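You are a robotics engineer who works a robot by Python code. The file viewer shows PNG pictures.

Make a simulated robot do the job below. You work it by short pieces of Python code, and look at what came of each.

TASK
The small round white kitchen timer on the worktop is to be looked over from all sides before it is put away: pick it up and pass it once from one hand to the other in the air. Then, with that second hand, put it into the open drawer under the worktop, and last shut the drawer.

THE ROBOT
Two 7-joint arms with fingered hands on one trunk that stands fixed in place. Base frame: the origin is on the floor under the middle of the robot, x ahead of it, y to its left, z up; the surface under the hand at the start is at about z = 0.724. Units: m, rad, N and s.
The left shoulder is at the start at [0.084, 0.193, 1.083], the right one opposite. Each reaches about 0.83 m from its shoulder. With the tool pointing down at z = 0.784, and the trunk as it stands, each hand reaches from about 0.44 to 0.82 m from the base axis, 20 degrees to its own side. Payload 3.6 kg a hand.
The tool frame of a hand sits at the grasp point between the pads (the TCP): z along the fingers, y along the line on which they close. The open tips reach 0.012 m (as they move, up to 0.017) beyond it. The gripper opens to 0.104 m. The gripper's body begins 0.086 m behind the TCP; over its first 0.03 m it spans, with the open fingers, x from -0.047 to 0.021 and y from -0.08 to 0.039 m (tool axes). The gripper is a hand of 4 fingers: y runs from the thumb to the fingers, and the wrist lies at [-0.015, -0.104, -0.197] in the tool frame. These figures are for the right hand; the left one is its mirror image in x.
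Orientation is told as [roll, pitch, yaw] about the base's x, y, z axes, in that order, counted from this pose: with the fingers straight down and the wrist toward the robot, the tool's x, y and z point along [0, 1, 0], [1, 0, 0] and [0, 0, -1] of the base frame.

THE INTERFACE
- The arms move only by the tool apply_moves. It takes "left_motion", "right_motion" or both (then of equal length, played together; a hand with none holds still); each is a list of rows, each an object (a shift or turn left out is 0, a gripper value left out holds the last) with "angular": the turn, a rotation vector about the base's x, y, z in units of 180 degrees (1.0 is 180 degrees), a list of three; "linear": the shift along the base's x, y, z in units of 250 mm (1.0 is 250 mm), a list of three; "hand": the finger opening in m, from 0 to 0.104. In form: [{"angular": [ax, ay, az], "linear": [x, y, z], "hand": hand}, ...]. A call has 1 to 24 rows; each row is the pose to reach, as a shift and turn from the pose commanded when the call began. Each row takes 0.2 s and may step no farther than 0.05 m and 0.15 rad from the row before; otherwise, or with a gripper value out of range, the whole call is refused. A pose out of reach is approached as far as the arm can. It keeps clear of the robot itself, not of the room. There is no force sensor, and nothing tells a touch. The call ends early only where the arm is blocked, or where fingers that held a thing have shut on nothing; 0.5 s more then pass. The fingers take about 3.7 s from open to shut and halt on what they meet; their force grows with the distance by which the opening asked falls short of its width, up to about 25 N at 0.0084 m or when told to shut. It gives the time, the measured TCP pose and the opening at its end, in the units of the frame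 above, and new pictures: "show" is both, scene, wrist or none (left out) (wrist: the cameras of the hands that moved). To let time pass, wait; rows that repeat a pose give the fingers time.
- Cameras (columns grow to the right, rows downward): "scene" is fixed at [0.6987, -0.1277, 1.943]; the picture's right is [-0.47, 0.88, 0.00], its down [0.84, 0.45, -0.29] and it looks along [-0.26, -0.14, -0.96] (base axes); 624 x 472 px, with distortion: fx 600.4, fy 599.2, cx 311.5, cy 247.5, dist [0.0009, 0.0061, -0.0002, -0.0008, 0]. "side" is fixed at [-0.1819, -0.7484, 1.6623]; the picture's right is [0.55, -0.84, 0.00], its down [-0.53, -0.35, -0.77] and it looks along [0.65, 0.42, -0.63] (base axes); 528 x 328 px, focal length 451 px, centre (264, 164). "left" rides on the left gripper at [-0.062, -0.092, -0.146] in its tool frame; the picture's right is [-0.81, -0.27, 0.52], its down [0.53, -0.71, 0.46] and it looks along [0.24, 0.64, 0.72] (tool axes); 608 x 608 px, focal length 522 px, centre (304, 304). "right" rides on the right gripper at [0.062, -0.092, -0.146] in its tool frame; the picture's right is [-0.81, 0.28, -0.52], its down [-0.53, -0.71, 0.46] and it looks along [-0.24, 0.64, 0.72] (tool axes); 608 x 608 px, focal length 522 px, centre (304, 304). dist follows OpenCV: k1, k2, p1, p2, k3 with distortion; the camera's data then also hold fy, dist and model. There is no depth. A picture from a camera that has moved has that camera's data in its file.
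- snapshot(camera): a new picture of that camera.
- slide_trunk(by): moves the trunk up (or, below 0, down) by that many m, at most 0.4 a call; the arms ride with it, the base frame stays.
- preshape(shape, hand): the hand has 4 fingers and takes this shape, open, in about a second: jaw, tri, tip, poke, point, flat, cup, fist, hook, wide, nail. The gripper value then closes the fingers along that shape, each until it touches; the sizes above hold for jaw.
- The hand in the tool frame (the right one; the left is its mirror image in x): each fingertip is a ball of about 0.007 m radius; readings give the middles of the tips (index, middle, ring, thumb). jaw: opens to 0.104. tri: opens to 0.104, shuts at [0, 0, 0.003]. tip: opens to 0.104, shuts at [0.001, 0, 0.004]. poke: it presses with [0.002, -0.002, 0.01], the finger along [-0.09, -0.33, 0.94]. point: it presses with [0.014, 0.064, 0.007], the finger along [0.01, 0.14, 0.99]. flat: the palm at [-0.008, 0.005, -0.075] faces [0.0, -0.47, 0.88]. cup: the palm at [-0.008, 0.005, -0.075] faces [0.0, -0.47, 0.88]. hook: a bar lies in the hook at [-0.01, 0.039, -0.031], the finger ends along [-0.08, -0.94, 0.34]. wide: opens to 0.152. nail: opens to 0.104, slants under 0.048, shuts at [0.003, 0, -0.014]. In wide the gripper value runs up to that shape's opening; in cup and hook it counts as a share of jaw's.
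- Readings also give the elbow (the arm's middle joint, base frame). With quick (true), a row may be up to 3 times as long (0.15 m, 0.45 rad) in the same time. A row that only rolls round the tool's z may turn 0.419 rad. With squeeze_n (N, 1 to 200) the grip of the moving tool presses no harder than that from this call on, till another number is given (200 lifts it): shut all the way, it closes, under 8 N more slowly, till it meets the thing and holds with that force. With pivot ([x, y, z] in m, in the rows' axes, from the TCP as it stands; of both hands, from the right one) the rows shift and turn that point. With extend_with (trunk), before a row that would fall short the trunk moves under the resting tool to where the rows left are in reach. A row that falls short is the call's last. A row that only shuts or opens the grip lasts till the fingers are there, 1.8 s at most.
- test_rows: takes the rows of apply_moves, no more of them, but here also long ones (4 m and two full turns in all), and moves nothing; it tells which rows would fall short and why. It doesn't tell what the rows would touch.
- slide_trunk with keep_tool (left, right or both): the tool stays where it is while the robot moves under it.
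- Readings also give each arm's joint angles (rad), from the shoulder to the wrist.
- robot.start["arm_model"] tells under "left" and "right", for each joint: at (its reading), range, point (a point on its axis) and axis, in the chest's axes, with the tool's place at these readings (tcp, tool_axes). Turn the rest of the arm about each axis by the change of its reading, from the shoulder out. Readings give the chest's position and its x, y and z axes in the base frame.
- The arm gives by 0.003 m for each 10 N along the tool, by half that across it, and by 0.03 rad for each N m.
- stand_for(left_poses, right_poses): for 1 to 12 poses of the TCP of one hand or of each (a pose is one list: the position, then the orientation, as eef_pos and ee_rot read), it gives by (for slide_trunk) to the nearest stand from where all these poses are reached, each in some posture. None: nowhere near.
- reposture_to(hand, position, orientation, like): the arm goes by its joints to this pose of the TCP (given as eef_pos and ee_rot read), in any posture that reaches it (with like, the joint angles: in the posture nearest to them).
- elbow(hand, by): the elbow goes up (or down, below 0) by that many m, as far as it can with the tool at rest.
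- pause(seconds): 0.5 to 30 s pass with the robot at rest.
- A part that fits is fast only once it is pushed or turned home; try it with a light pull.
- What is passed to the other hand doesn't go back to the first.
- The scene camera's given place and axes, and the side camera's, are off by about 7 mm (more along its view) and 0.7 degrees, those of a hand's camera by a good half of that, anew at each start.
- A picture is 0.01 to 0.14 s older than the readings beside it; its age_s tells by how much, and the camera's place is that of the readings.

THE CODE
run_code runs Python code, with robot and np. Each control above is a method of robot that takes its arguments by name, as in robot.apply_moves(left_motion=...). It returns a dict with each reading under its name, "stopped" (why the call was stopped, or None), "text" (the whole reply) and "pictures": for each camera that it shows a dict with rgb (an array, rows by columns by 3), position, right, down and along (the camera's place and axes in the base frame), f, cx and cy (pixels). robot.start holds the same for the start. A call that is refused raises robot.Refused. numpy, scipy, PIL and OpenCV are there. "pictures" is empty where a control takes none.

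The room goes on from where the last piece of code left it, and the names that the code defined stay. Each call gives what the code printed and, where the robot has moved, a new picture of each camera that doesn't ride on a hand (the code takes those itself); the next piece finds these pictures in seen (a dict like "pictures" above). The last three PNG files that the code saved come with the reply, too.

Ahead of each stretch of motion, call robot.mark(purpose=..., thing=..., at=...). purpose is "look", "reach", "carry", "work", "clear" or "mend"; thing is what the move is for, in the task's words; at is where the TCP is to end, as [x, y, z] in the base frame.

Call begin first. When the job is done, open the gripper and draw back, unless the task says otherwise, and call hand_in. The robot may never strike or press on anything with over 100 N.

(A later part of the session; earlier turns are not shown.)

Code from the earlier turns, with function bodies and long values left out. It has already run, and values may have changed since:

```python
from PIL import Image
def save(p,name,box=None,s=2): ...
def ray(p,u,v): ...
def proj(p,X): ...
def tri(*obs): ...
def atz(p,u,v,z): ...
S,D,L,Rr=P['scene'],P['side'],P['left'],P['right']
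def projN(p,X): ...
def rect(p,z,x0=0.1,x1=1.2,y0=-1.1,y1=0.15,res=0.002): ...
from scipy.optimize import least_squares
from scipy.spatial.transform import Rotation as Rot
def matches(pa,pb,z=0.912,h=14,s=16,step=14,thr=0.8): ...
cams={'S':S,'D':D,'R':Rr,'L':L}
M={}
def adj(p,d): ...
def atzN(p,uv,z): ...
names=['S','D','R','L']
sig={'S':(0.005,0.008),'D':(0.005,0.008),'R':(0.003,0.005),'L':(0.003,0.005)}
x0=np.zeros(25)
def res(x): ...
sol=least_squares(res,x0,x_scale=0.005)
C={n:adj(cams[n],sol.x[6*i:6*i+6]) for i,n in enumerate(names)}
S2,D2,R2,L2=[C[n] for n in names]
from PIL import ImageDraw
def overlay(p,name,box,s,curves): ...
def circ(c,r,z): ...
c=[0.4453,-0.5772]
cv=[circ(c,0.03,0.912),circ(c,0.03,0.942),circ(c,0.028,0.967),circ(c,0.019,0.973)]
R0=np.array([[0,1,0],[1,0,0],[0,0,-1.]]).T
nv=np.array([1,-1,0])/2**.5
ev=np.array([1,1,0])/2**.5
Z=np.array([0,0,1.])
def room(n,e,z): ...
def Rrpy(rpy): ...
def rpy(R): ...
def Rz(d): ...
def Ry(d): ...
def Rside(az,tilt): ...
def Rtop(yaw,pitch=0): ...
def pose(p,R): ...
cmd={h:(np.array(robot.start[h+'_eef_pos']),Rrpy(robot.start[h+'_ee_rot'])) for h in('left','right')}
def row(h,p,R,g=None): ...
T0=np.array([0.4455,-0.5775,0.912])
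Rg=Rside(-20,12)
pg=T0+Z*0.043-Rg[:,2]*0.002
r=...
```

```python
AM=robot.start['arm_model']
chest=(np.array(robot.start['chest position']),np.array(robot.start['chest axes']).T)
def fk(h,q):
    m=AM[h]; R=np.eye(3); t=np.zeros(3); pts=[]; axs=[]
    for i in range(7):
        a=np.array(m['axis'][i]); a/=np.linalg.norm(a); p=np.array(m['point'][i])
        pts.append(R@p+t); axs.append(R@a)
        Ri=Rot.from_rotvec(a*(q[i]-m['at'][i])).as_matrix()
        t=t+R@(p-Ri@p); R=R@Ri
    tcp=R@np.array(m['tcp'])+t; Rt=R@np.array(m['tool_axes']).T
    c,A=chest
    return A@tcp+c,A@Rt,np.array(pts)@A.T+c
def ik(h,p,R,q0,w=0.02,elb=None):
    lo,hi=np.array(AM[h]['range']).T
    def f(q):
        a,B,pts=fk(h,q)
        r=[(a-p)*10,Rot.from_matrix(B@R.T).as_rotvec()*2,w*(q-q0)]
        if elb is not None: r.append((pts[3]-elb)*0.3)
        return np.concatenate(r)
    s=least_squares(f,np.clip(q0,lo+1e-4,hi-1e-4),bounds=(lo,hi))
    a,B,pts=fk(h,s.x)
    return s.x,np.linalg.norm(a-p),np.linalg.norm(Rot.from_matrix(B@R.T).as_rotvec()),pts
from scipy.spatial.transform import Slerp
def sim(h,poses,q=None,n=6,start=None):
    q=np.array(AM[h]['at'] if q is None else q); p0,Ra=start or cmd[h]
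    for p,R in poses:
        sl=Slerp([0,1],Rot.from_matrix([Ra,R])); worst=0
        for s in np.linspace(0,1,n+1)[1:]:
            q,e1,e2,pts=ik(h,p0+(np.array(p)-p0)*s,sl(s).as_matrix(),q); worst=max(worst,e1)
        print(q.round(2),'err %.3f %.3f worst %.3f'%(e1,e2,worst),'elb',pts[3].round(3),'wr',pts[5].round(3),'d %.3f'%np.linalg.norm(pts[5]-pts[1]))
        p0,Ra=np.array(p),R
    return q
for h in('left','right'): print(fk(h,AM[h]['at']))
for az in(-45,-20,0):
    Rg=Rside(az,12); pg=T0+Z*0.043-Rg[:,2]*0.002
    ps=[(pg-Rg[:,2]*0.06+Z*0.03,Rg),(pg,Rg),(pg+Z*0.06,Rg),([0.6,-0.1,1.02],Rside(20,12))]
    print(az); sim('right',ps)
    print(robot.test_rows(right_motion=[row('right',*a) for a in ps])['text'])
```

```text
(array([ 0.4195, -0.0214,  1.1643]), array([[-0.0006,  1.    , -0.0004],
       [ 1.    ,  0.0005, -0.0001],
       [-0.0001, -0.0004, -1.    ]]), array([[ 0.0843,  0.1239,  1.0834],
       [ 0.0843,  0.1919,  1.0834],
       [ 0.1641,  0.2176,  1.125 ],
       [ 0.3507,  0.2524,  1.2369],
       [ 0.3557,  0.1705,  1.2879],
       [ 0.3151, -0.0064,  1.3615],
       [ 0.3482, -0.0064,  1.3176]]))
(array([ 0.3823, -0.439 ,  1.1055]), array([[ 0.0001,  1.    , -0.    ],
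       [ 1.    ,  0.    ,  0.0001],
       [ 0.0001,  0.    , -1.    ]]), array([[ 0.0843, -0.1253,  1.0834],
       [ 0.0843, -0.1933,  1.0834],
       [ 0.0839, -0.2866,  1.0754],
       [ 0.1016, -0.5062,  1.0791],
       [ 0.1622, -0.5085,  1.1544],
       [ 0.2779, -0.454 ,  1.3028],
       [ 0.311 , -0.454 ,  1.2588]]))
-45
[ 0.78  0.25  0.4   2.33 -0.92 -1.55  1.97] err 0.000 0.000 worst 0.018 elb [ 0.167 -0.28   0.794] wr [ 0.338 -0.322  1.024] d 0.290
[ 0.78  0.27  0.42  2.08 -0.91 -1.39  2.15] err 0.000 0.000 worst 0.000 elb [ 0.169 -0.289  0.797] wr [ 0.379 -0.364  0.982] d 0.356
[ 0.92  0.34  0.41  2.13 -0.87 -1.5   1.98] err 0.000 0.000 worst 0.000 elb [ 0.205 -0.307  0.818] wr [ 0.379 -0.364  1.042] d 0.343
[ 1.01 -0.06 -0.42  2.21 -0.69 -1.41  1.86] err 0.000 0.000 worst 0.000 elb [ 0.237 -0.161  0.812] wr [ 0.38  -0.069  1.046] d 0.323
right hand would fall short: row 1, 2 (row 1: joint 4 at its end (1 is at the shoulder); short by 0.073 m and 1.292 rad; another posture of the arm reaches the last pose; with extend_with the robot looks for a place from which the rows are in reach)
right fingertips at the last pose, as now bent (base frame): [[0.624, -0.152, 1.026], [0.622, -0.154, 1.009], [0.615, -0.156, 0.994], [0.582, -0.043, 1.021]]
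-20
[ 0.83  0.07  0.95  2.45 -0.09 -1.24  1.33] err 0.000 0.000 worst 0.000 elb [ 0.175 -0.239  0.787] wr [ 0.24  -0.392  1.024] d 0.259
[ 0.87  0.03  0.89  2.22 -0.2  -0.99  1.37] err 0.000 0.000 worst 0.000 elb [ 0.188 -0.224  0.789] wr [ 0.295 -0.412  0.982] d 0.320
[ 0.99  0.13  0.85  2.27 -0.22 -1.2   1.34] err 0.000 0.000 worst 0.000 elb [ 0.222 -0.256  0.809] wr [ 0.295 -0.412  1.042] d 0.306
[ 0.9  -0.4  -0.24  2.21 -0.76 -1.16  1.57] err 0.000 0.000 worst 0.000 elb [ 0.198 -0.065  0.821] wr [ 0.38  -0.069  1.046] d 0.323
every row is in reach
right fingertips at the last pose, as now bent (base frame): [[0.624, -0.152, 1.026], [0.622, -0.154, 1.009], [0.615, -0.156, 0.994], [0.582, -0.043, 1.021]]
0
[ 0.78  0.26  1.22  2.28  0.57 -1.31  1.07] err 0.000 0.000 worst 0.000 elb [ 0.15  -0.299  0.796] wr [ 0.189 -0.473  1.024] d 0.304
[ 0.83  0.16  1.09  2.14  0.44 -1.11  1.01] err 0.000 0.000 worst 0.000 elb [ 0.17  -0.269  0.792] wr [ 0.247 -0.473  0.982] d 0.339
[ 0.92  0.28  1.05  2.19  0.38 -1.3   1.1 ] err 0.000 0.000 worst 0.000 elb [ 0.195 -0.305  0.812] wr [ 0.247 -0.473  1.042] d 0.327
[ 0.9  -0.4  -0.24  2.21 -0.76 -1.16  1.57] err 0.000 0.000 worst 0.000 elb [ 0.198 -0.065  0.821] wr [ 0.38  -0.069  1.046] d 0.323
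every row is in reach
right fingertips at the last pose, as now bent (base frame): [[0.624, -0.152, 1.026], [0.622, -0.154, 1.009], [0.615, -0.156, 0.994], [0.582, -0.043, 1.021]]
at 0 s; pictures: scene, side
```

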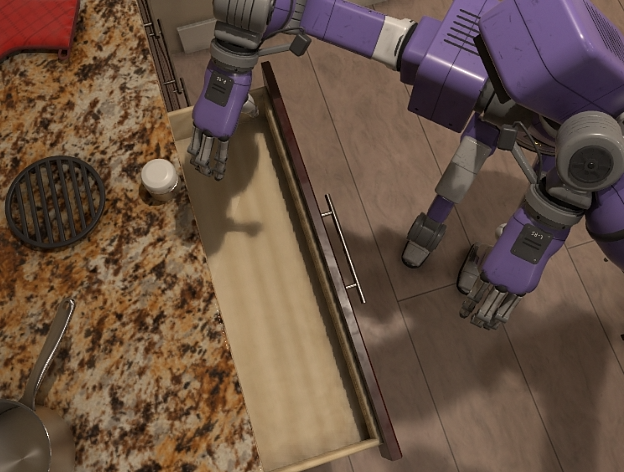

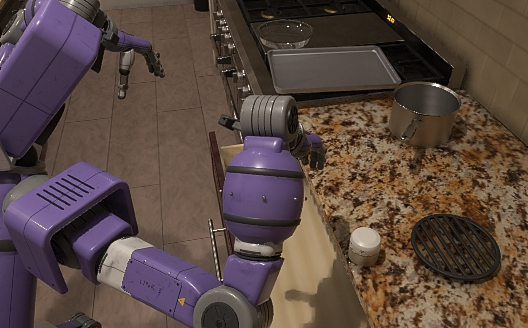

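```python
def toolgrid(h,x=0):
    p,R=cmd[h]; cv=[]
    for y in np.arange(-0.08,0.081,0.04): cv.append([p+R@[x,y,-0.16],p+R@[x,y,0]])
    for z in np.arange(-0.16,0.001,0.04): cv.append([p+R@[x,-0.08,z],p+R@[x,0.08,z]])
    for t in robot.start[h+'_fingertips']: cv.append([p+R@t])
    return cv
overlay(D2,'a.png',(80,10,180,110),9,toolgrid('left'))
overlay(S2,'b.png',(440,190,590,340),6,toolgrid('left')[-4:])
overlay(S2,'c.png',(170,20,320,190),6,toolgrid('right')[-4:])
```

```text
at 0 s; pictures: a.png, b.png, c.png
```

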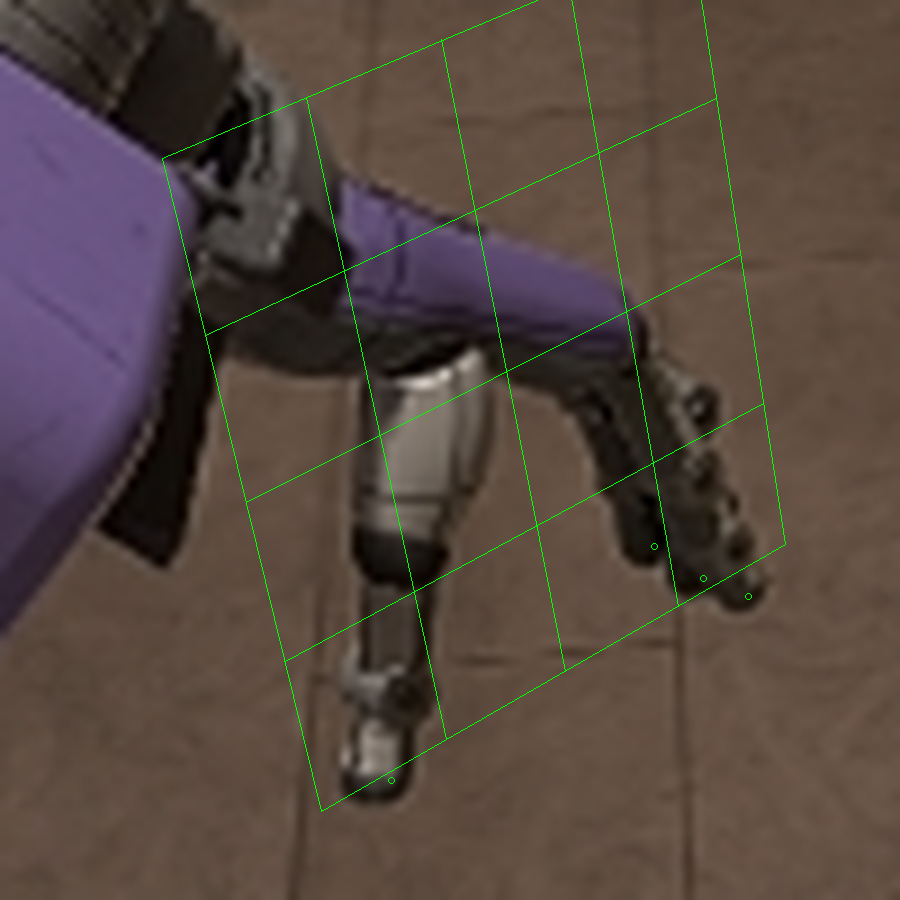

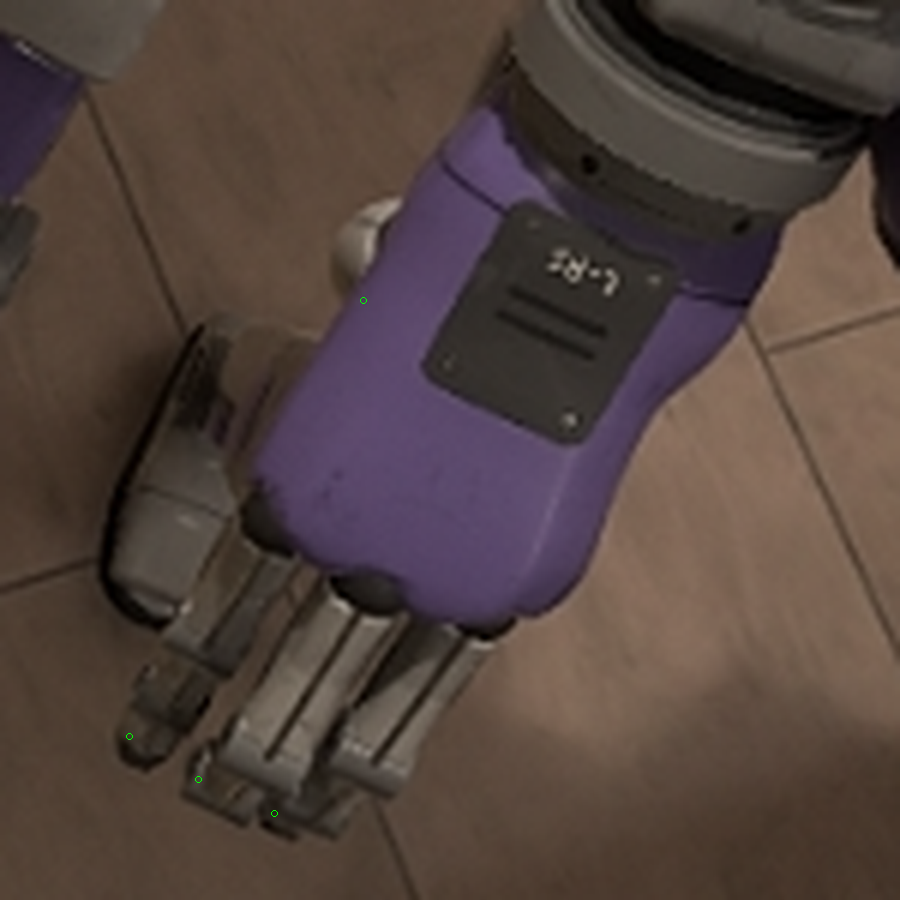

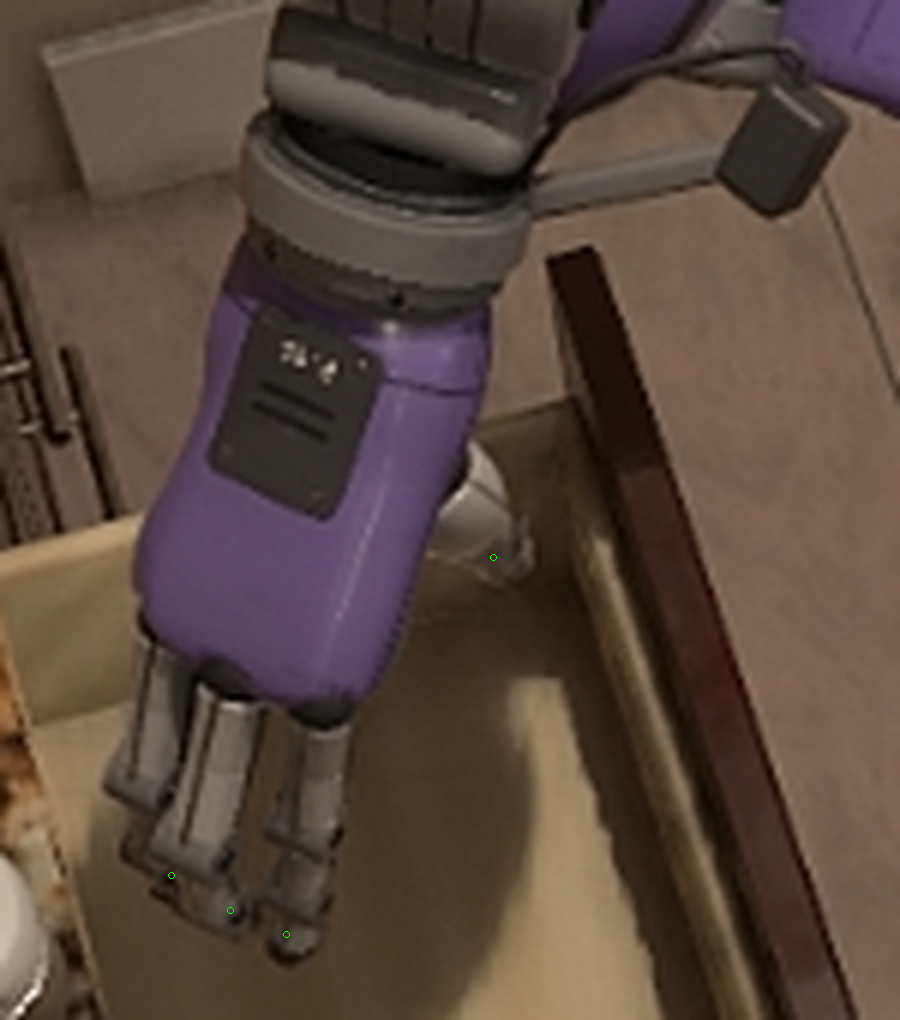

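```python
def toroom(p): p=np.array(p); return np.array([p@nv,p@ev,p[2]]).round(4)
cv=[[room(n,-0.7,0.783),room(n,-0.35,0.783)] for n in(0.65,0.69)]
overlay(S2,'a.png',(120,0,220,130),8,cv)
save(S2,'b.png',(230,50,380,320),4)
# drawer floor/side junction and wall top from left camera vs right camera / scene
for z in(0.715,0.724,0.735):
    print(z,toroom(atz(L2,330+485/3,100+262/3,z)),toroom(atz(L2,330+362/3,100+635/3,z)),toroom(atz(R2,2,107,z)),toroom(atz(R2,108,118,z)))
for z in(0.81,0.82,0.83):
    print(z,toroom(atz(L2,330+376/3,100+170/3,z)),toroom(atz(S2,300+300/8,372+690/8,z)),toroom(atz(R2,2,27,z)), 'front wall',toroom(atz(S2,300+610/8,372+530/8,z)))
print(toroom(atz(S2,300+560/8,372+525/8,0.724)))
```

```text
0.715 [0.7451 0.4547 0.715 ] [0.5465 0.4532 0.715 ] [0.6182 0.4616 0.715 ] [0.7446 0.4612 0.715 ]
0.724 [0.7382 0.4504 0.724 ] [0.5426 0.4489 0.724 ] [0.6157 0.4528 0.724 ] [0.7399 0.4524 0.724 ]
0.735 [0.7297 0.4452 0.735 ] [0.5378 0.4438 0.735 ] [0.6127 0.4422 0.735 ] [0.7344 0.4417 0.735 ]
0.81 [0.7219 0.4706 0.81  ] [0.5617 0.4636 0.81  ] [0.6134 0.4826 0.81  ] front wall [0.4845 0.4517 0.81  ]
0.82 [0.7133 0.4646 0.82  ] [0.5619 0.4631 0.82  ] [0.6102 0.4702 0.82  ] front wall [0.4855 0.4513 0.82  ]
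0.83 [0.7046 0.4587 0.83  ] [0.5621 0.4624 0.83  ] [0.607  0.4578 0.83  ] front wall [0.4863 0.4509 0.83  ]
[0.488  0.4509 0.724 ]
at 0 s; pictures: a.png, b.png
```

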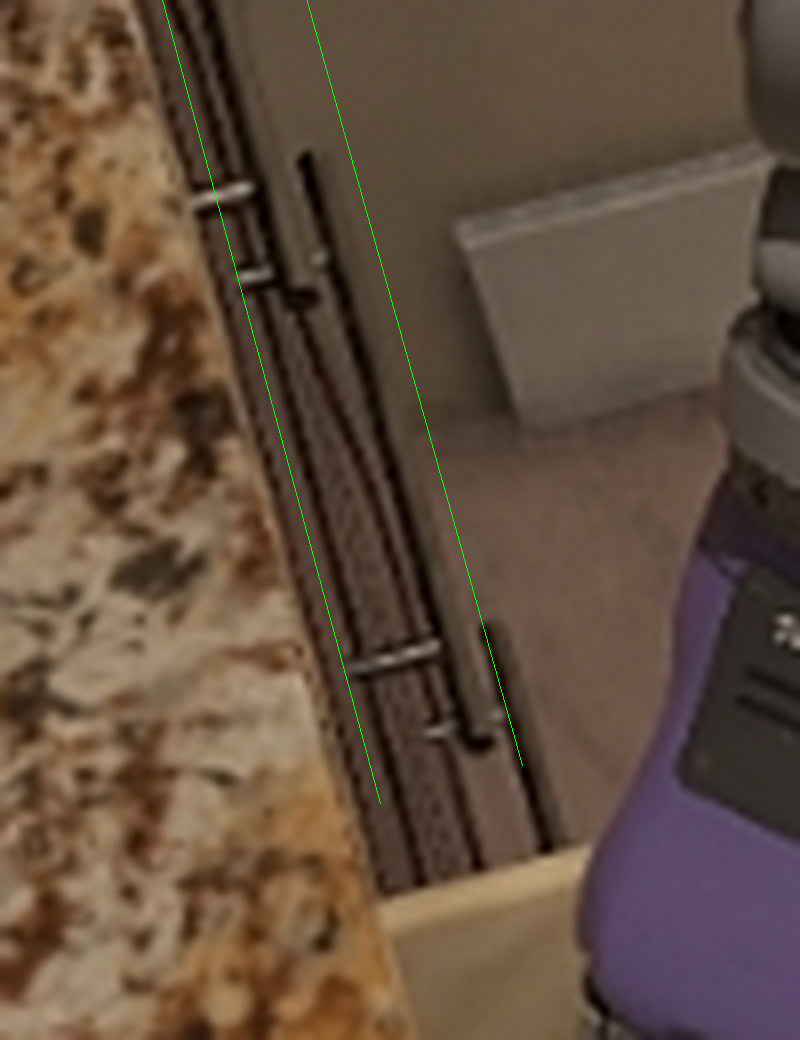

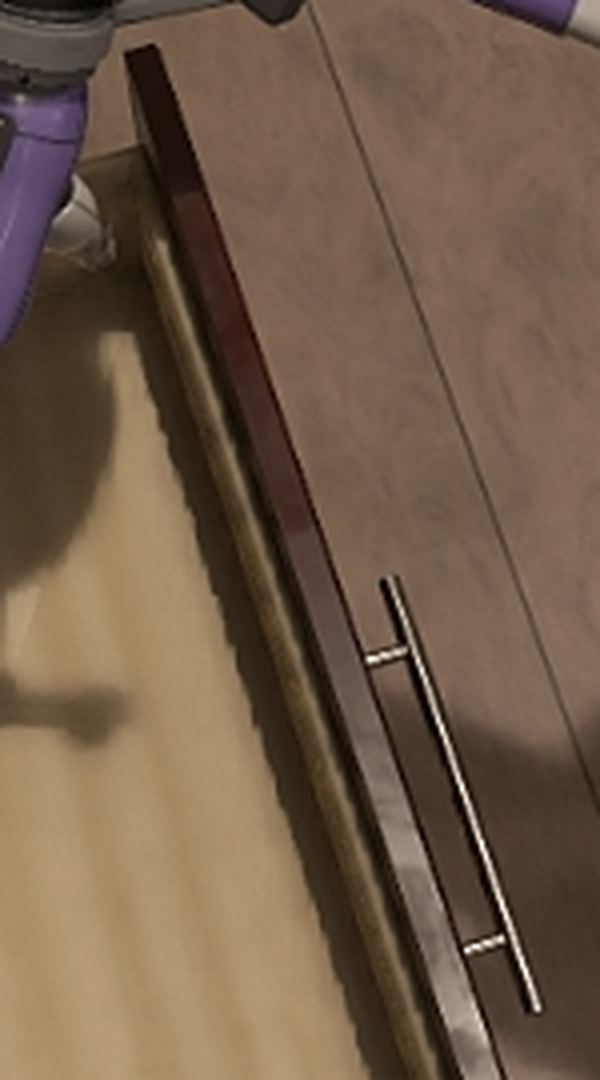

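```python
TILT=10; H=0.042
Rg=Rside(-10,TILT); pg=T0+Z*H-Rg[:,2]*0.003
ppre=pg-Rg[:,2]*0.07+Z*0.015
qs=np.array(AM['right']['at'])
def seg_clear(a,b):
    P_=np.array([toroom(a+(b-a)*s) for s in np.linspace(0,1,30)])
    return np.min(np.hypot(P_[:,0]-0.468,P_[:,2]-0.871)).round(3)
for ez in(1.1,1.0,0.92,0.85):
    for p in(ppre,pg):
        q,e1,e2,pts=ik('right',p,Rg,qs,w=0.001,elb=np.array([0.0,-0.45,ez]))
        print(ez,q.round(2),round(e1,4),pts[3].round(3),pts[5].round(3),seg_clear(pts[3],pts[5]))
def Rx(d): return Rot.from_euler('x',d,degrees=True).as_matrix()
def handover(c,az,roll,phi=10,hl=0.043):
    G=Rz(az)@Rx(roll)   # timer frame (origin bottom centre)
    Rr_=G@Rside(0,TILT); pr=c+G@(Z*H)-Rr_[:,2]*0.003
    Rl=G@Rtop(phi); pl=c+G@(Z*hl)-Rl[:,0]*0.005
    return pr,Rr_,pl,Rl
for c in([0.56,-0.15,0.96],[0.56,-0.22,0.96]):
  for az in(-10,10):
    for roll in(0,-25):
        pr,Rr_,pl,Rl=handover(np.array(c),az,roll)
        rr=[(ppre,Rg),(pg,Rg),(pg+Z*0.05,Rg),(pr,Rr_),(pr,Rr_)]
        ll=[cmd['left']]*3+[(pl-Rl[:,2]*0.07,Rl),(pl,Rl)]
        t=robot.test_rows(right_motion=[row('right',*a) for a in rr],left_motion=[row('left',*a) for a in ll])['text']
        print(c,az,roll,[l for l in t.split('\n') if 'fingertips' not in l])
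```

```text
1.1 [-0.73  0.86  1.11  2.4  -0.17 -0.99  3.  ] 0.0001 [-0.089 -0.448  1.024] [ 0.199 -0.428  1.001] 0.133
1.1 [-0.43  1.06  0.83  2.2  -0.22 -1.05  3.  ] 0.0001 [-0.02  -0.476  0.996] [ 0.267 -0.44   0.974] 0.106
1.0 [-0.64  0.83  1.08  2.4  -0.14 -0.98  2.92] 0.0001 [-0.09  -0.442  1.005] [ 0.199 -0.428  1.001] 0.133
1.0 [-0.42  1.05  0.82  2.2  -0.22 -1.04  2.99] 0.0 [-0.02  -0.475  0.993] [ 0.267 -0.44   0.974] 0.106
0.92 [-0.25  0.66  0.98  2.4  -0.01 -0.95  2.5 ] 0.0001 [-0.077 -0.404  0.917] [ 0.199 -0.428  1.001] 0.13
0.92 [-0.09  0.86  0.72  2.2  -0.17 -0.99  2.66] 0.0 [-0.018 -0.441  0.922] [ 0.267 -0.44   0.974] 0.092
0.85 [-0.04  0.54  0.96  2.4   0.09 -0.96  2.22] 0.0001 [-0.051 -0.374  0.866] [ 0.199 -0.428  1.001] 0.124
0.85 [ 0.08  0.71  0.71  2.2  -0.12 -0.96  2.42] 0.0 [-0.004 -0.412  0.877] [ 0.267 -0.44   0.974] 0.08
[0.56, -0.15, 0.96] -10 0 ['every row is in reach']
[0.56, -0.15, 0.96] -10 -25 ['every row is in reach']
[0.56, -0.15, 0.96] 10 0 ['right hand would fall short: row 4 (row 4: joint 4 at its end (1 is at the shoulder); short by 0.27 m and 0.227 rad; another posture of the arm reaches the last pose; with extend_with the robot looks for a place from which the rows are in reach)']
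[0.56, -0.15, 0.96] 10 -25 ['right hand would fall short: row 4 (row 4: joint 4 at its end (1 is at the shoulder); short by 0.251 m and 0.332 rad; another posture of the arm reaches the last pose; with extend_with the robot looks for a place from which the rows are in reach)']
[0.56, -0.22, 0.96] -10 0 ['every row is in reach']
[0.56, -0.22, 0.96] -10 -25 ['every row is in reach']
[0.56, -0.22, 0.96] 10 0 ['left hand would fall short: row 4, 5 (row 4: joint 2 at its end (1 is at the shoulder); short by 0.033 m and 0.052 rad; no clear posture reaches the last pose from here; it does with the tool turned by [-0.105, -0.244, 0.0] rad about the base axes; with extend_with the robot looks for a place from which the rows are in reach)']
[0.56, -0.22, 0.96] 10 -25 ['every row is in reach']
at 0 s; pictures: scene, side
```

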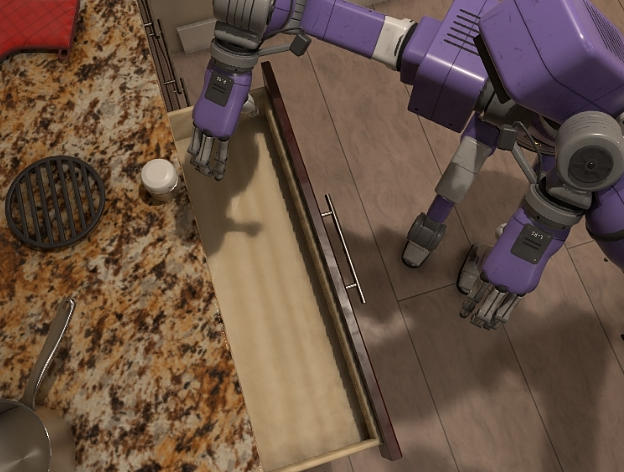

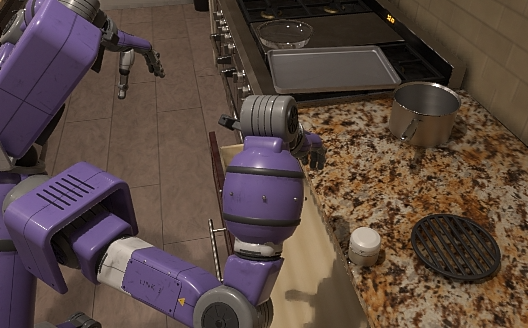

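```python
qpre,e1,e2,pts=ik('right',ppre,Rg,qs,w=0.001,elb=np.array([0.0,-0.45,0.89]))
print(qpre,pts[3])
tips=np.array(robot.start['right_fingertips'])
for s in np.linspace(0,1,11):
    a,B,pts=fk('right',qs+(qpre-qs)*s); tp=a+tips@B.T
    print(a.round(3),'elb',pts[3].round(2),'clear',seg_clear(pts[3],pts[5]),'tipz',tp[:,2].min().round(3),'tip-timer',np.linalg.norm(tp[:,:2]-T0[:2],axis=1).min().round(3))
print(ppre,rpy(Rg))
```

```text
[-0.1499  0.6054  0.9644  2.3955  0.0372 -0.9557  2.3638] [-0.0664 -0.3906  0.8922]
[ 0.382 -0.439  1.106] elb [ 0.1  -0.51  1.08] clear 0.212 tipz 1.102 tip-timer 0.111
[ 0.408 -0.451  1.077] elb [ 0.1  -0.5   1.05] clear 0.184 tipz 1.071 tip-timer 0.087
[ 0.428 -0.466  1.051] elb [ 0.09 -0.5   1.02] clear 0.16 tipz 1.042 tip-timer 0.065
[ 0.443 -0.482  1.028] elb [ 0.08 -0.49  1.  ] clear 0.14 tipz 1.018 tip-timer 0.046
[ 0.452 -0.499  1.008] elb [ 0.07 -0.49  0.97] clear 0.128 tipz 0.997 tip-timer 0.029
[ 0.453 -0.516  0.993] elb [ 0.05 -0.48  0.95] clear 0.126 tipz 0.982 tip-timer 0.015
[ 0.448 -0.532  0.982] elb [ 0.03 -0.46  0.93] clear 0.128 tipz 0.969 tip-timer 0.019
[ 0.437 -0.546  0.975] elb [ 0.01 -0.45  0.92] clear 0.129 tipz 0.959 tip-timer 0.026
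[ 0.42  -0.557  0.973] elb [-0.02 -0.43  0.9 ] clear 0.129 tipz 0.953 tip-timer 0.043
[ 0.399 -0.564  0.976] elb [-0.04 -0.41  0.9 ] clear 0.129 tipz 0.952 tip-timer 0.066
[ 0.375 -0.565  0.982] elb [-0.07 -0.39  0.89] clear 0.127 tipz 0.955 tip-timer 0.09
[ 0.3747 -0.565   0.9817] [ 1.3963 -0.     -1.7453]
at 0 s; pictures: none, as the robot has not moved
```

```python
def ease(n,a=0.25):
    t=(np.arange(n)+.5)/n; v=np.minimum(1,np.minimum(t,1-t)/a+0.1); return np.cumsum(v)/v.sum()
def bez(Pts,s):
    Pts=[np.array(p,float) for p in Pts]
    while len(Pts)>1: Pts=[a+(b-a)*s for a,b in zip(Pts,Pts[1:])]
    return Pts[0]
def path(h,ctrl,R,n,rot=(0,1),start=None,a=0.25):
    p0,Ra=start or cmd[h]; Pts=[p0]+list(ctrl); sl=Slerp([0,1],Rot.from_matrix([Ra,R]))
    u=np.linspace(0,1,200); c=np.array([bez(Pts,x) for x in u]); Ls=np.r_[0,np.cumsum(np.linalg.norm(np.diff(c,axis=0),axis=1))]+u*1e-9
    return [(bez(Pts,np.interp(s*Ls[-1],Ls,u)),sl(np.clip((s-rot[0])/(rot[1]-rot[0]),0,1)).as_matrix()) for s in ease(n,a)]
def steps(h,ps):
    pp=[cmd[h]]+[x[:2] for x in ps]
    return round(max(np.linalg.norm(a[0]-b[0]) for a,b in zip(pp,pp[1:])),4),round(max(Rot.from_matrix(a[1]@b[1].T).magnitude() for a,b in zip(pp,pp[1:])),4)
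def mk(left=None,right=None):
    k={}
    if left: k['left_motion']=[row('left',*a) for a in left]
    if right: k['right_motion']=[row('right',*a) for a in right]
    return k
def test(left=None,right=None):
    return [l for l in robot.test_rows(**mk(left,right))['text'].split('\n') if 'fingertips' not in l]
def go(left=None,right=None,**kw):
    global last,chest
    r=robot.apply_moves(**mk(left,right),**kw); last=r
    if left: cmd['left']=tuple(left[-1][:2])
    if right: cmd['right']=tuple(right[-1][:2])
    if 'chest position' in r: chest=(np.array(r['chest position']),np.array(r['chest axes']).T)
    print(r['text']); return r
def cyl_d(X,c=T0):
    X=np.atleast_2d(X); dr=np.linalg.norm(X[:,:2]-c[:2],axis=1)-0.03; dz=X[:,2]-(c[2]+0.061)
    return np.hypot(np.maximum(dr,0),np.maximum(dz,0))
ps=path('right',[ppre+np.array([0.0,0.01,0.05]),ppre],Rg,20,a=0.15)
print(steps('right',ps),[round(float(cyl_d(p+tips@R.T).min()-0.007),3) for p,R in ps])
t=test(right=ps+[(pg,Rg)]); print(t)
if t==['every row is in reach'] and steps('right',ps)[1]<0.15:
    robot.mark(purpose='reach',thing='kitchen timer',at=[float(a) for a in pg])
    r=go(right=ps,show='wrist')
    overlay(r['pictures']['right'],'a.png',None,2,[circ(T0,0.03,0.912),circ(T0,0.03,0.943),circ(T0,0.019,0.973)])
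```

```text
(np.float64(0.0102), 0.12) [0.144, 0.139, 0.13, 0.122, 0.114, 0.106, 0.098, 0.091, 0.084, 0.076, 0.069, 0.062, 0.057, 0.053, 0.051, 0.05, 0.05, 0.052, 0.054, 0.054]
['every row is in reach']
clock: 4.4
left_eef_pos: [0.4196, -0.0208, 1.164]
left_ee_rot: [-0.001, 0.001, 0.001]
left_gripper_width: 0.1035
left_shape: jaw
left_fingertips: [[-0.0066, 0.0583, 0.0035], [0.0108, 0.06, 0.004], [0.0277, 0.0603, -0.0004], [-0.0001, -0.0586, 0.0022]]
left_joint angles: [2.637, 0.278, -1.11, 1.831, 1.515, -2.011, 1.504]
left_elbow: [0.3541, 0.2564, 1.238]
right_eef_pos: [0.3755, -0.5629, 0.981]
right_ee_rot: [1.402, 0.0, -1.746]
right_gripper_width: 0.1034
right_shape: jaw
right_fingertips: [[0.0057, 0.0585, 0.0027], [-0.0107, 0.0592, 0.0037], [-0.0275, 0.0589, 0.0003], [-0.0006, -0.0595, 0.0026]]
right_joint angles: [0.813, 0.056, 1.182, 2.4, 0.335, -1.197, 1.098]
right_elbow: [0.1673, -0.2367, 0.7831]
right joints allow a turn about the tool's z of: [0.873, -5.76]
trunk travel left (down, up): [-0.313, 0.223]
chest position: [0.0677, -0.0005, 1.0945]
chest axes: [[0.8331, -0.0001, -0.5531], [0.0, 1.0, -0.0002], [0.5531, 0.0001, 0.8331]]
at 4 s; pictures: scene, side, a.png
```

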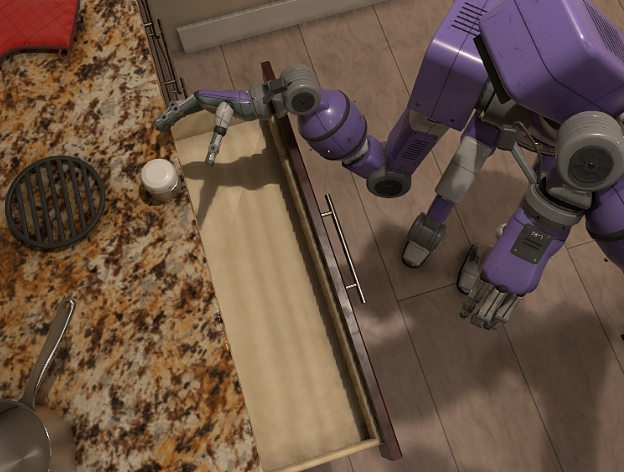

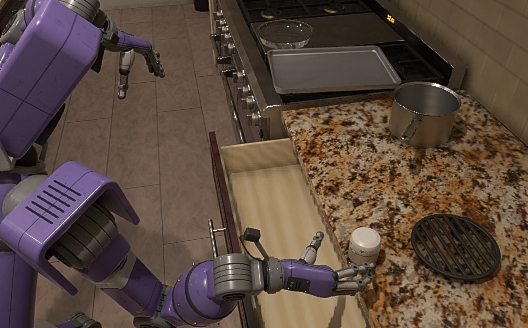

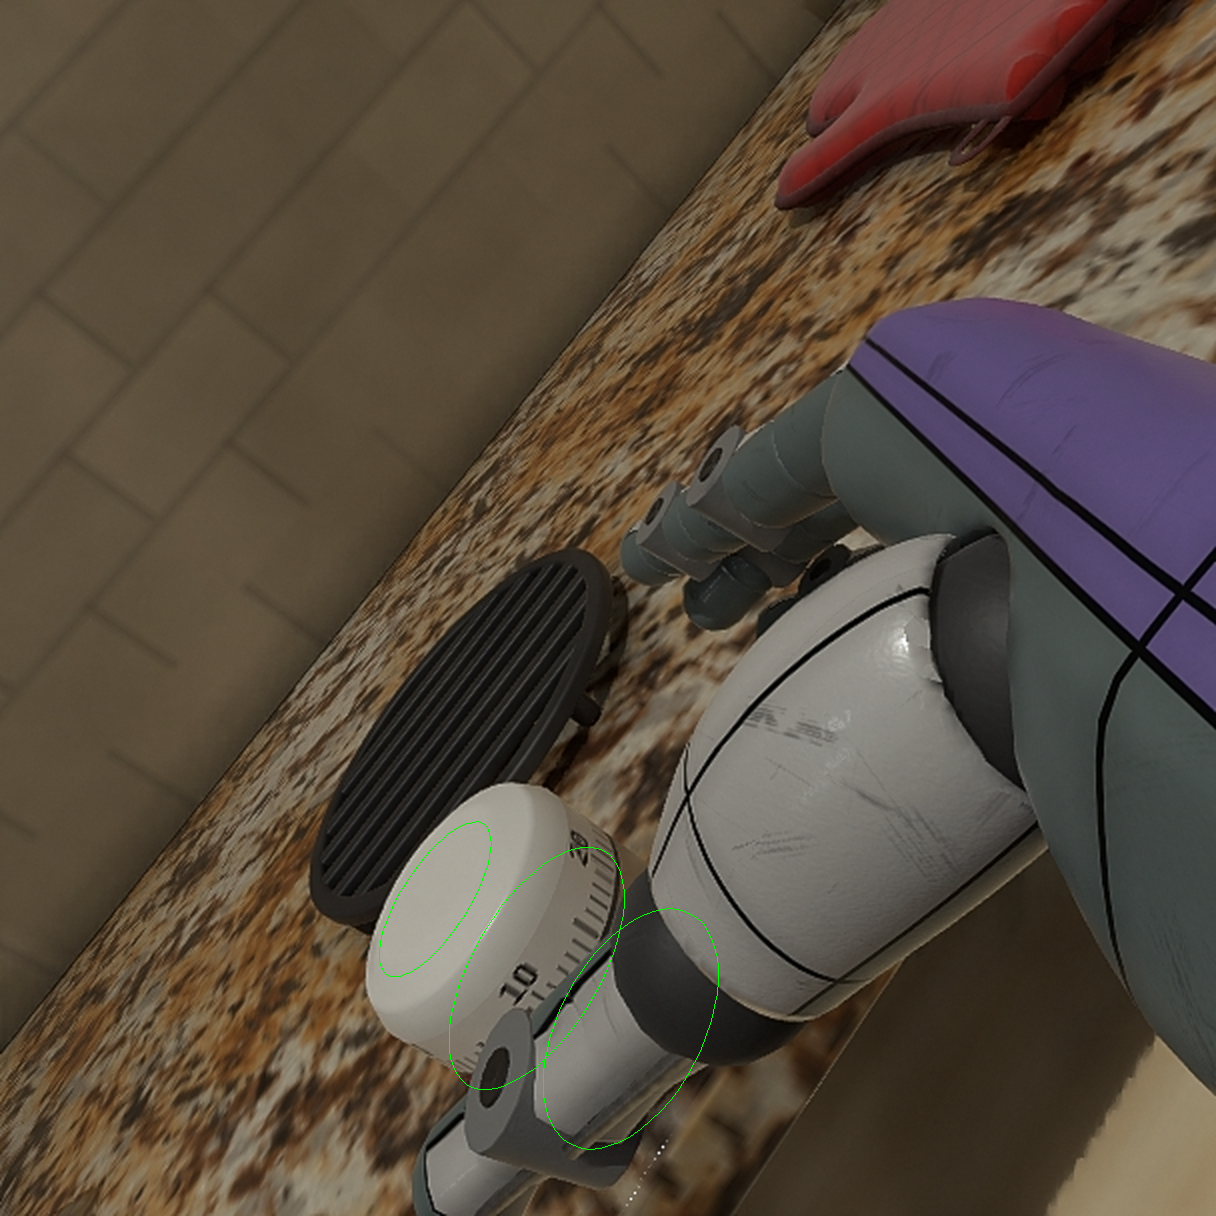

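```python
def camR(p): return np.array([p['right'],p['down'],p['along']]).T
def fixcam(p,h):
    a,b=(Rr,R2) if h=='right' else (L,L2)
    A,B,Cc=camR(a),camR(b),camR(p); q=dict(p)
    q['position']=p['position']+Cc@A.T@(b['position']-a['position'])
    N=Cc@np.linalg.inv(A)@B; q['right'],q['down'],q['along']=N.T
    return q
robot.mark(purpose='reach',thing='kitchen timer',at=[float(a) for a in pg])
r=robot.elbow(hand='right',by=0.12); print(r['text'])
p=fixcam(robot.snapshot(camera='right')['pictures']['right'],'right')
overlay(p,'a.png',(160,370,380,590),4,[circ(T0,0.03,0.912),circ(T0,0.03,0.943),circ(T0,0.019,0.973)])
q=np.array(r['right_joint angles'])
q2,e1,e2,pts=ik('right',pg,Rg,q); print(q2,pts[3],seg_clear(pts[3],pts[5]))
```

```text
clock: 6.0
left_eef_pos: [0.4194, -0.021, 1.1639]
left_ee_rot: [-0.001, 0.001, 0.001]
left_gripper_width: 0.1035
left_shape: jaw
left_fingertips: [[-0.0066, 0.0583, 0.0035], [0.0108, 0.06, 0.004], [0.0277, 0.0603, -0.0004], [-0.0001, -0.0586, 0.0022]]
left_joint angles: [2.637, 0.278, -1.11, 1.831, 1.515, -2.011, 1.504]
left_elbow: [0.3541, 0.2564, 1.238]
right_eef_pos: [0.3755, -0.563, 0.9807]
right_ee_rot: [1.402, 0.0, -1.744]
right_gripper_width: 0.1034
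right_shape: jaw
right_fingertips: [[0.0057, 0.0585, 0.0027], [-0.0107, 0.0592, 0.0037], [-0.0275, 0.0589, 0.0003], [-0.0006, -0.0595, 0.0026]]
right_joint angles: [1.539, -0.091, 1.574, 2.4, 0.288, -1.454, 0.321]
right_elbow: [0.3426, -0.1917, 0.9]
trunk travel left (down, up): [-0.313, 0.223]
chest position: [0.0676, -0.0007, 1.0943]
chest axes: [[0.8331, 0.0, -0.5531], [0.0, 1.0, 0.0], [0.5531, 0.0, 0.8331]]
[ 1.5661 -0.1722  1.5327  2.1957  0.2477 -1.1746  0.2557] [ 0.3445 -0.1684  0.9104] 0.08
at 6 s; pictures: scene, side, a.png
```

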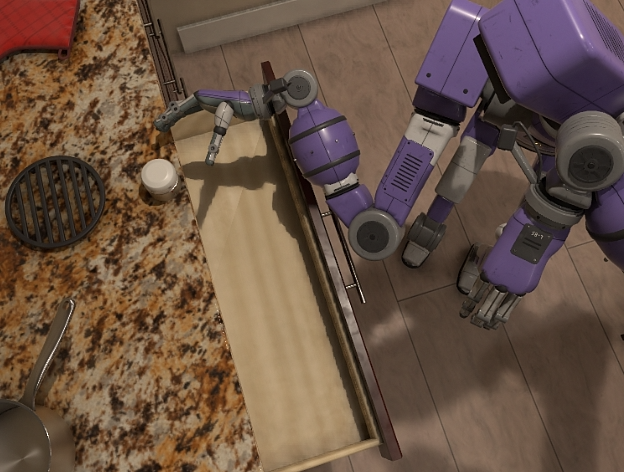

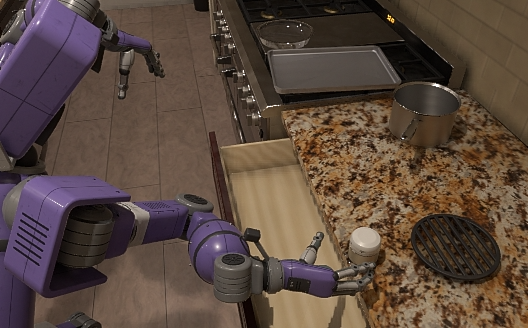

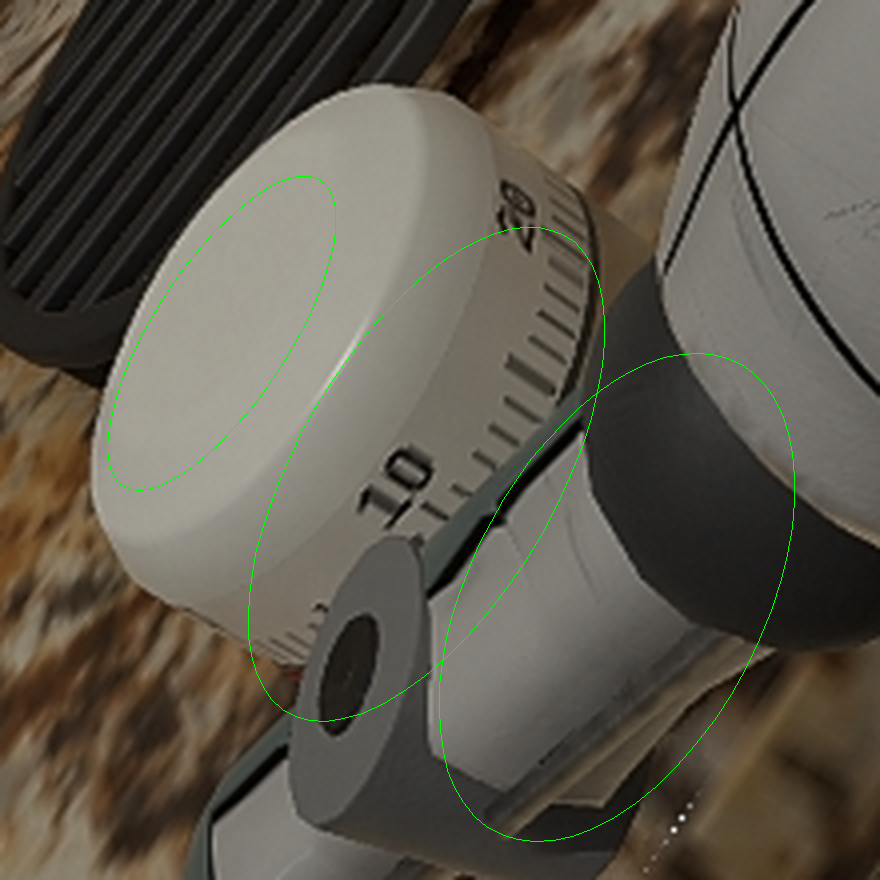

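```python
def fixed(name):
    p=dict(S2 if name=='scene' else D2); p['rgb']=robot.snapshot(camera=name)['pictures'][name]['rgb']; return p
def tipsW(r,h): return np.array(r[h+'_eef_pos'])+np.array(r[h+'_fingertips'])@Rrpy(r[h+'_ee_rot']).T
def ball(pc,X,rad=0.007):
    t=np.linspace(0,2*np.pi,30)[:,None]; d=X-pc['position']; d/=np.linalg.norm(d); a=np.cross(d,pc['down']);a/=np.linalg.norm(a); b=np.cross(d,a)
    return X+rad*(np.cos(t)*a+np.sin(t)*b)
tw=tipsW(r,'right'); s_=fixed('scene'); d_=fixed('side')
tc=[circ(T0,0.03,0.912),circ(T0,0.019,0.973)]
overlay(s_,'a.png',(130,80,260,210),7,[ball(s_,x) for x in tw]+tc); overlay(d_,'b.png',(280,210,400,310),8,[ball(d_,x) for x in tw]+tc); overlay(p,'c.png',(150,200,450,608),3,[ball(p,x) for x in tw]+tc)
for c in([0.56,-0.17,0.99],[0.56,-0.22,0.99]):
    for roll in(0,-20):
        pr,Rr_,pl,Rl=handover(np.array(c),-10,roll)
        rr=[(pg,Rg),(pg+Z*0.05,Rg),(pr,Rr_),(pr,Rr_)]
        ll=[cmd['left']]*2+[(pl-Rl[:,2]*0.07,Rl),(pl,Rl)]
        print(c,roll,test(ll,rr)); sim('right',rr[:3],q); sim('left',ll[2:])
```

```text
[0.56, -0.17, 0.99] 0 ['every row is in reach']
[ 1.57 -0.17  1.53  2.2   0.25 -1.17  0.26] err 0.000 0.000 worst 0.000 elb [ 0.345 -0.168  0.91 ] wr [ 0.267 -0.44   0.974] d 0.326
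[ 1.66 -0.13  1.44  2.25  0.1  -1.27  0.3 ] err 0.000 0.000 worst 0.000 elb [ 0.362 -0.18   0.938] wr [ 0.267 -0.44   1.024] d 0.313
[ 0.92 -0.4  -0.35  2.14 -1.38 -1.36  1.93] err 0.000 0.000 worst 0.000 elb [ 0.204 -0.062  0.825] wr [ 0.381 -0.032  1.052] d 0.339
[ 2.56 -0.22 -1.35  0.99  1.22 -1.66  1.17] err 0.000 0.000 worst 0.000 elb [0.356 0.095 1.205] wr [ 0.456 -0.16   1.3  ] d 0.556
[ 2.43 -0.17 -1.43  1.17  1.16 -1.61  1.31] err 0.000 0.000 worst 0.000 elb [0.374 0.111 1.17 ] wr [ 0.456 -0.16   1.23 ] d 0.532
[0.56, -0.17, 0.99] -20 ['every row is in reach']
[ 1.57 -0.17  1.53  2.2   0.25 -1.17  0.26] err 0.000 0.000 worst 0.000 elb [ 0.345 -0.168  0.91 ] wr [ 0.267 -0.44   0.974] d 0.326
[ 1.66 -0.13  1.44  2.25  0.1  -1.27  0.3 ] err 0.000 0.000 worst 0.000 elb [ 0.362 -0.18   0.938] wr [ 0.267 -0.44   1.024] d 0.313
[ 0.82 -0.4  -0.37  2.08 -1.58 -1.14  1.85] err 0.000 0.000 worst 0.000 elb [ 0.177 -0.061  0.815] wr [ 0.384 -0.018  1.013] d 0.354
[ 2.39  0.09 -1.21  1.36  1.23 -1.53  1.36] err 0.000 0.000 worst 0.000 elb [0.387 0.194 1.165] wr [ 0.474 -0.055  1.284] d 0.503
[ 2.28  0.07 -1.29  1.44  1.14 -1.45  1.46] err 0.000 0.000 worst 0.000 elb [0.394 0.186 1.13 ] wr [ 0.47  -0.079  1.219] d 0.490
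[0.56, -0.22, 0.99] 0 ['left hand would fall short: row 3 (row 3: joint 2 at its end (1 is at the shoulder); short by 0.006 m and 0.0 rad; the last pose is in reach with the trunk moved by 0.05 m; with extend_with the robot looks for a place from which the rows are in reach)']
[ 1.57 -0.17  1.53  2.2   0.25 -1.17  0.26] err 0.000 0.000 worst 0.000 elb [ 0.345 -0.168  0.91 ] wr [ 0.267 -0.44   0.974] d 0.326
[ 1.66 -0.13  1.44  2.25  0.1  -1.27  0.3 ] err 0.000 0.000 worst 0.000 elb [ 0.362 -0.18   0.938] wr [ 0.267 -0.44   1.024] d 0.313
[ 0.92 -0.4  -0.19  2.23 -1.26 -1.25  1.82] err 0.000 0.000 worst 0.000 elb [ 0.205 -0.066  0.823] wr [ 0.381 -0.082  1.052] d 0.318
[ 2.68 -0.4  -1.56  0.72  1.45 -1.51  1.13] err 0.003 0.018 worst 0.003 elb [0.323 0.043 1.221] wr [ 0.452 -0.204  1.298] d 0.582
[ 2.57 -0.36 -1.63  0.89  1.38 -1.46  1.27] err 0.000 0.000 worst 0.002 elb [0.343 0.054 1.194] wr [ 0.456 -0.21   1.23 ] d 0.567
[0.56, -0.22, 0.99] -20 ['every row is in reach']
[ 1.57 -0.17  1.53  2.2   0.25 -1.17  0.26] err 0.000 0.000 worst 0.000 elb [ 0.345 -0.168  0.91 ] wr [ 0.267 -0.44   0.974] d 0.326
[ 1.66 -0.13  1.44  2.25  0.1  -1.27  0.3 ] err 0.000 0.000 worst 0.000 elb [ 0.362 -0.18   0.938] wr [ 0.267 -0.44   1.024] d 0.313
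[ 0.81 -0.4  -0.22  2.17 -1.46 -1.01  1.75] err 0.000 0.000 worst 0.000 elb [ 0.175 -0.065  0.812] wr [ 0.384 -0.068  1.013] d 0.332
[ 2.42 -0.06 -1.24  1.19  1.22 -1.49  1.36] err 0.000 0.000 worst 0.000 elb [0.381 0.145 1.172] wr [ 0.474 -0.105  1.284] d 0.530
[ 2.31 -0.09 -1.32  1.26  1.13 -1.42  1.46] err 0.000 0.000 worst 0.000 elb [0.388 0.137 1.138] wr [ 0.47  -0.129  1.219] d 0.519
at 6 s; pictures: scene, side, a.png, b.png, c.png
```

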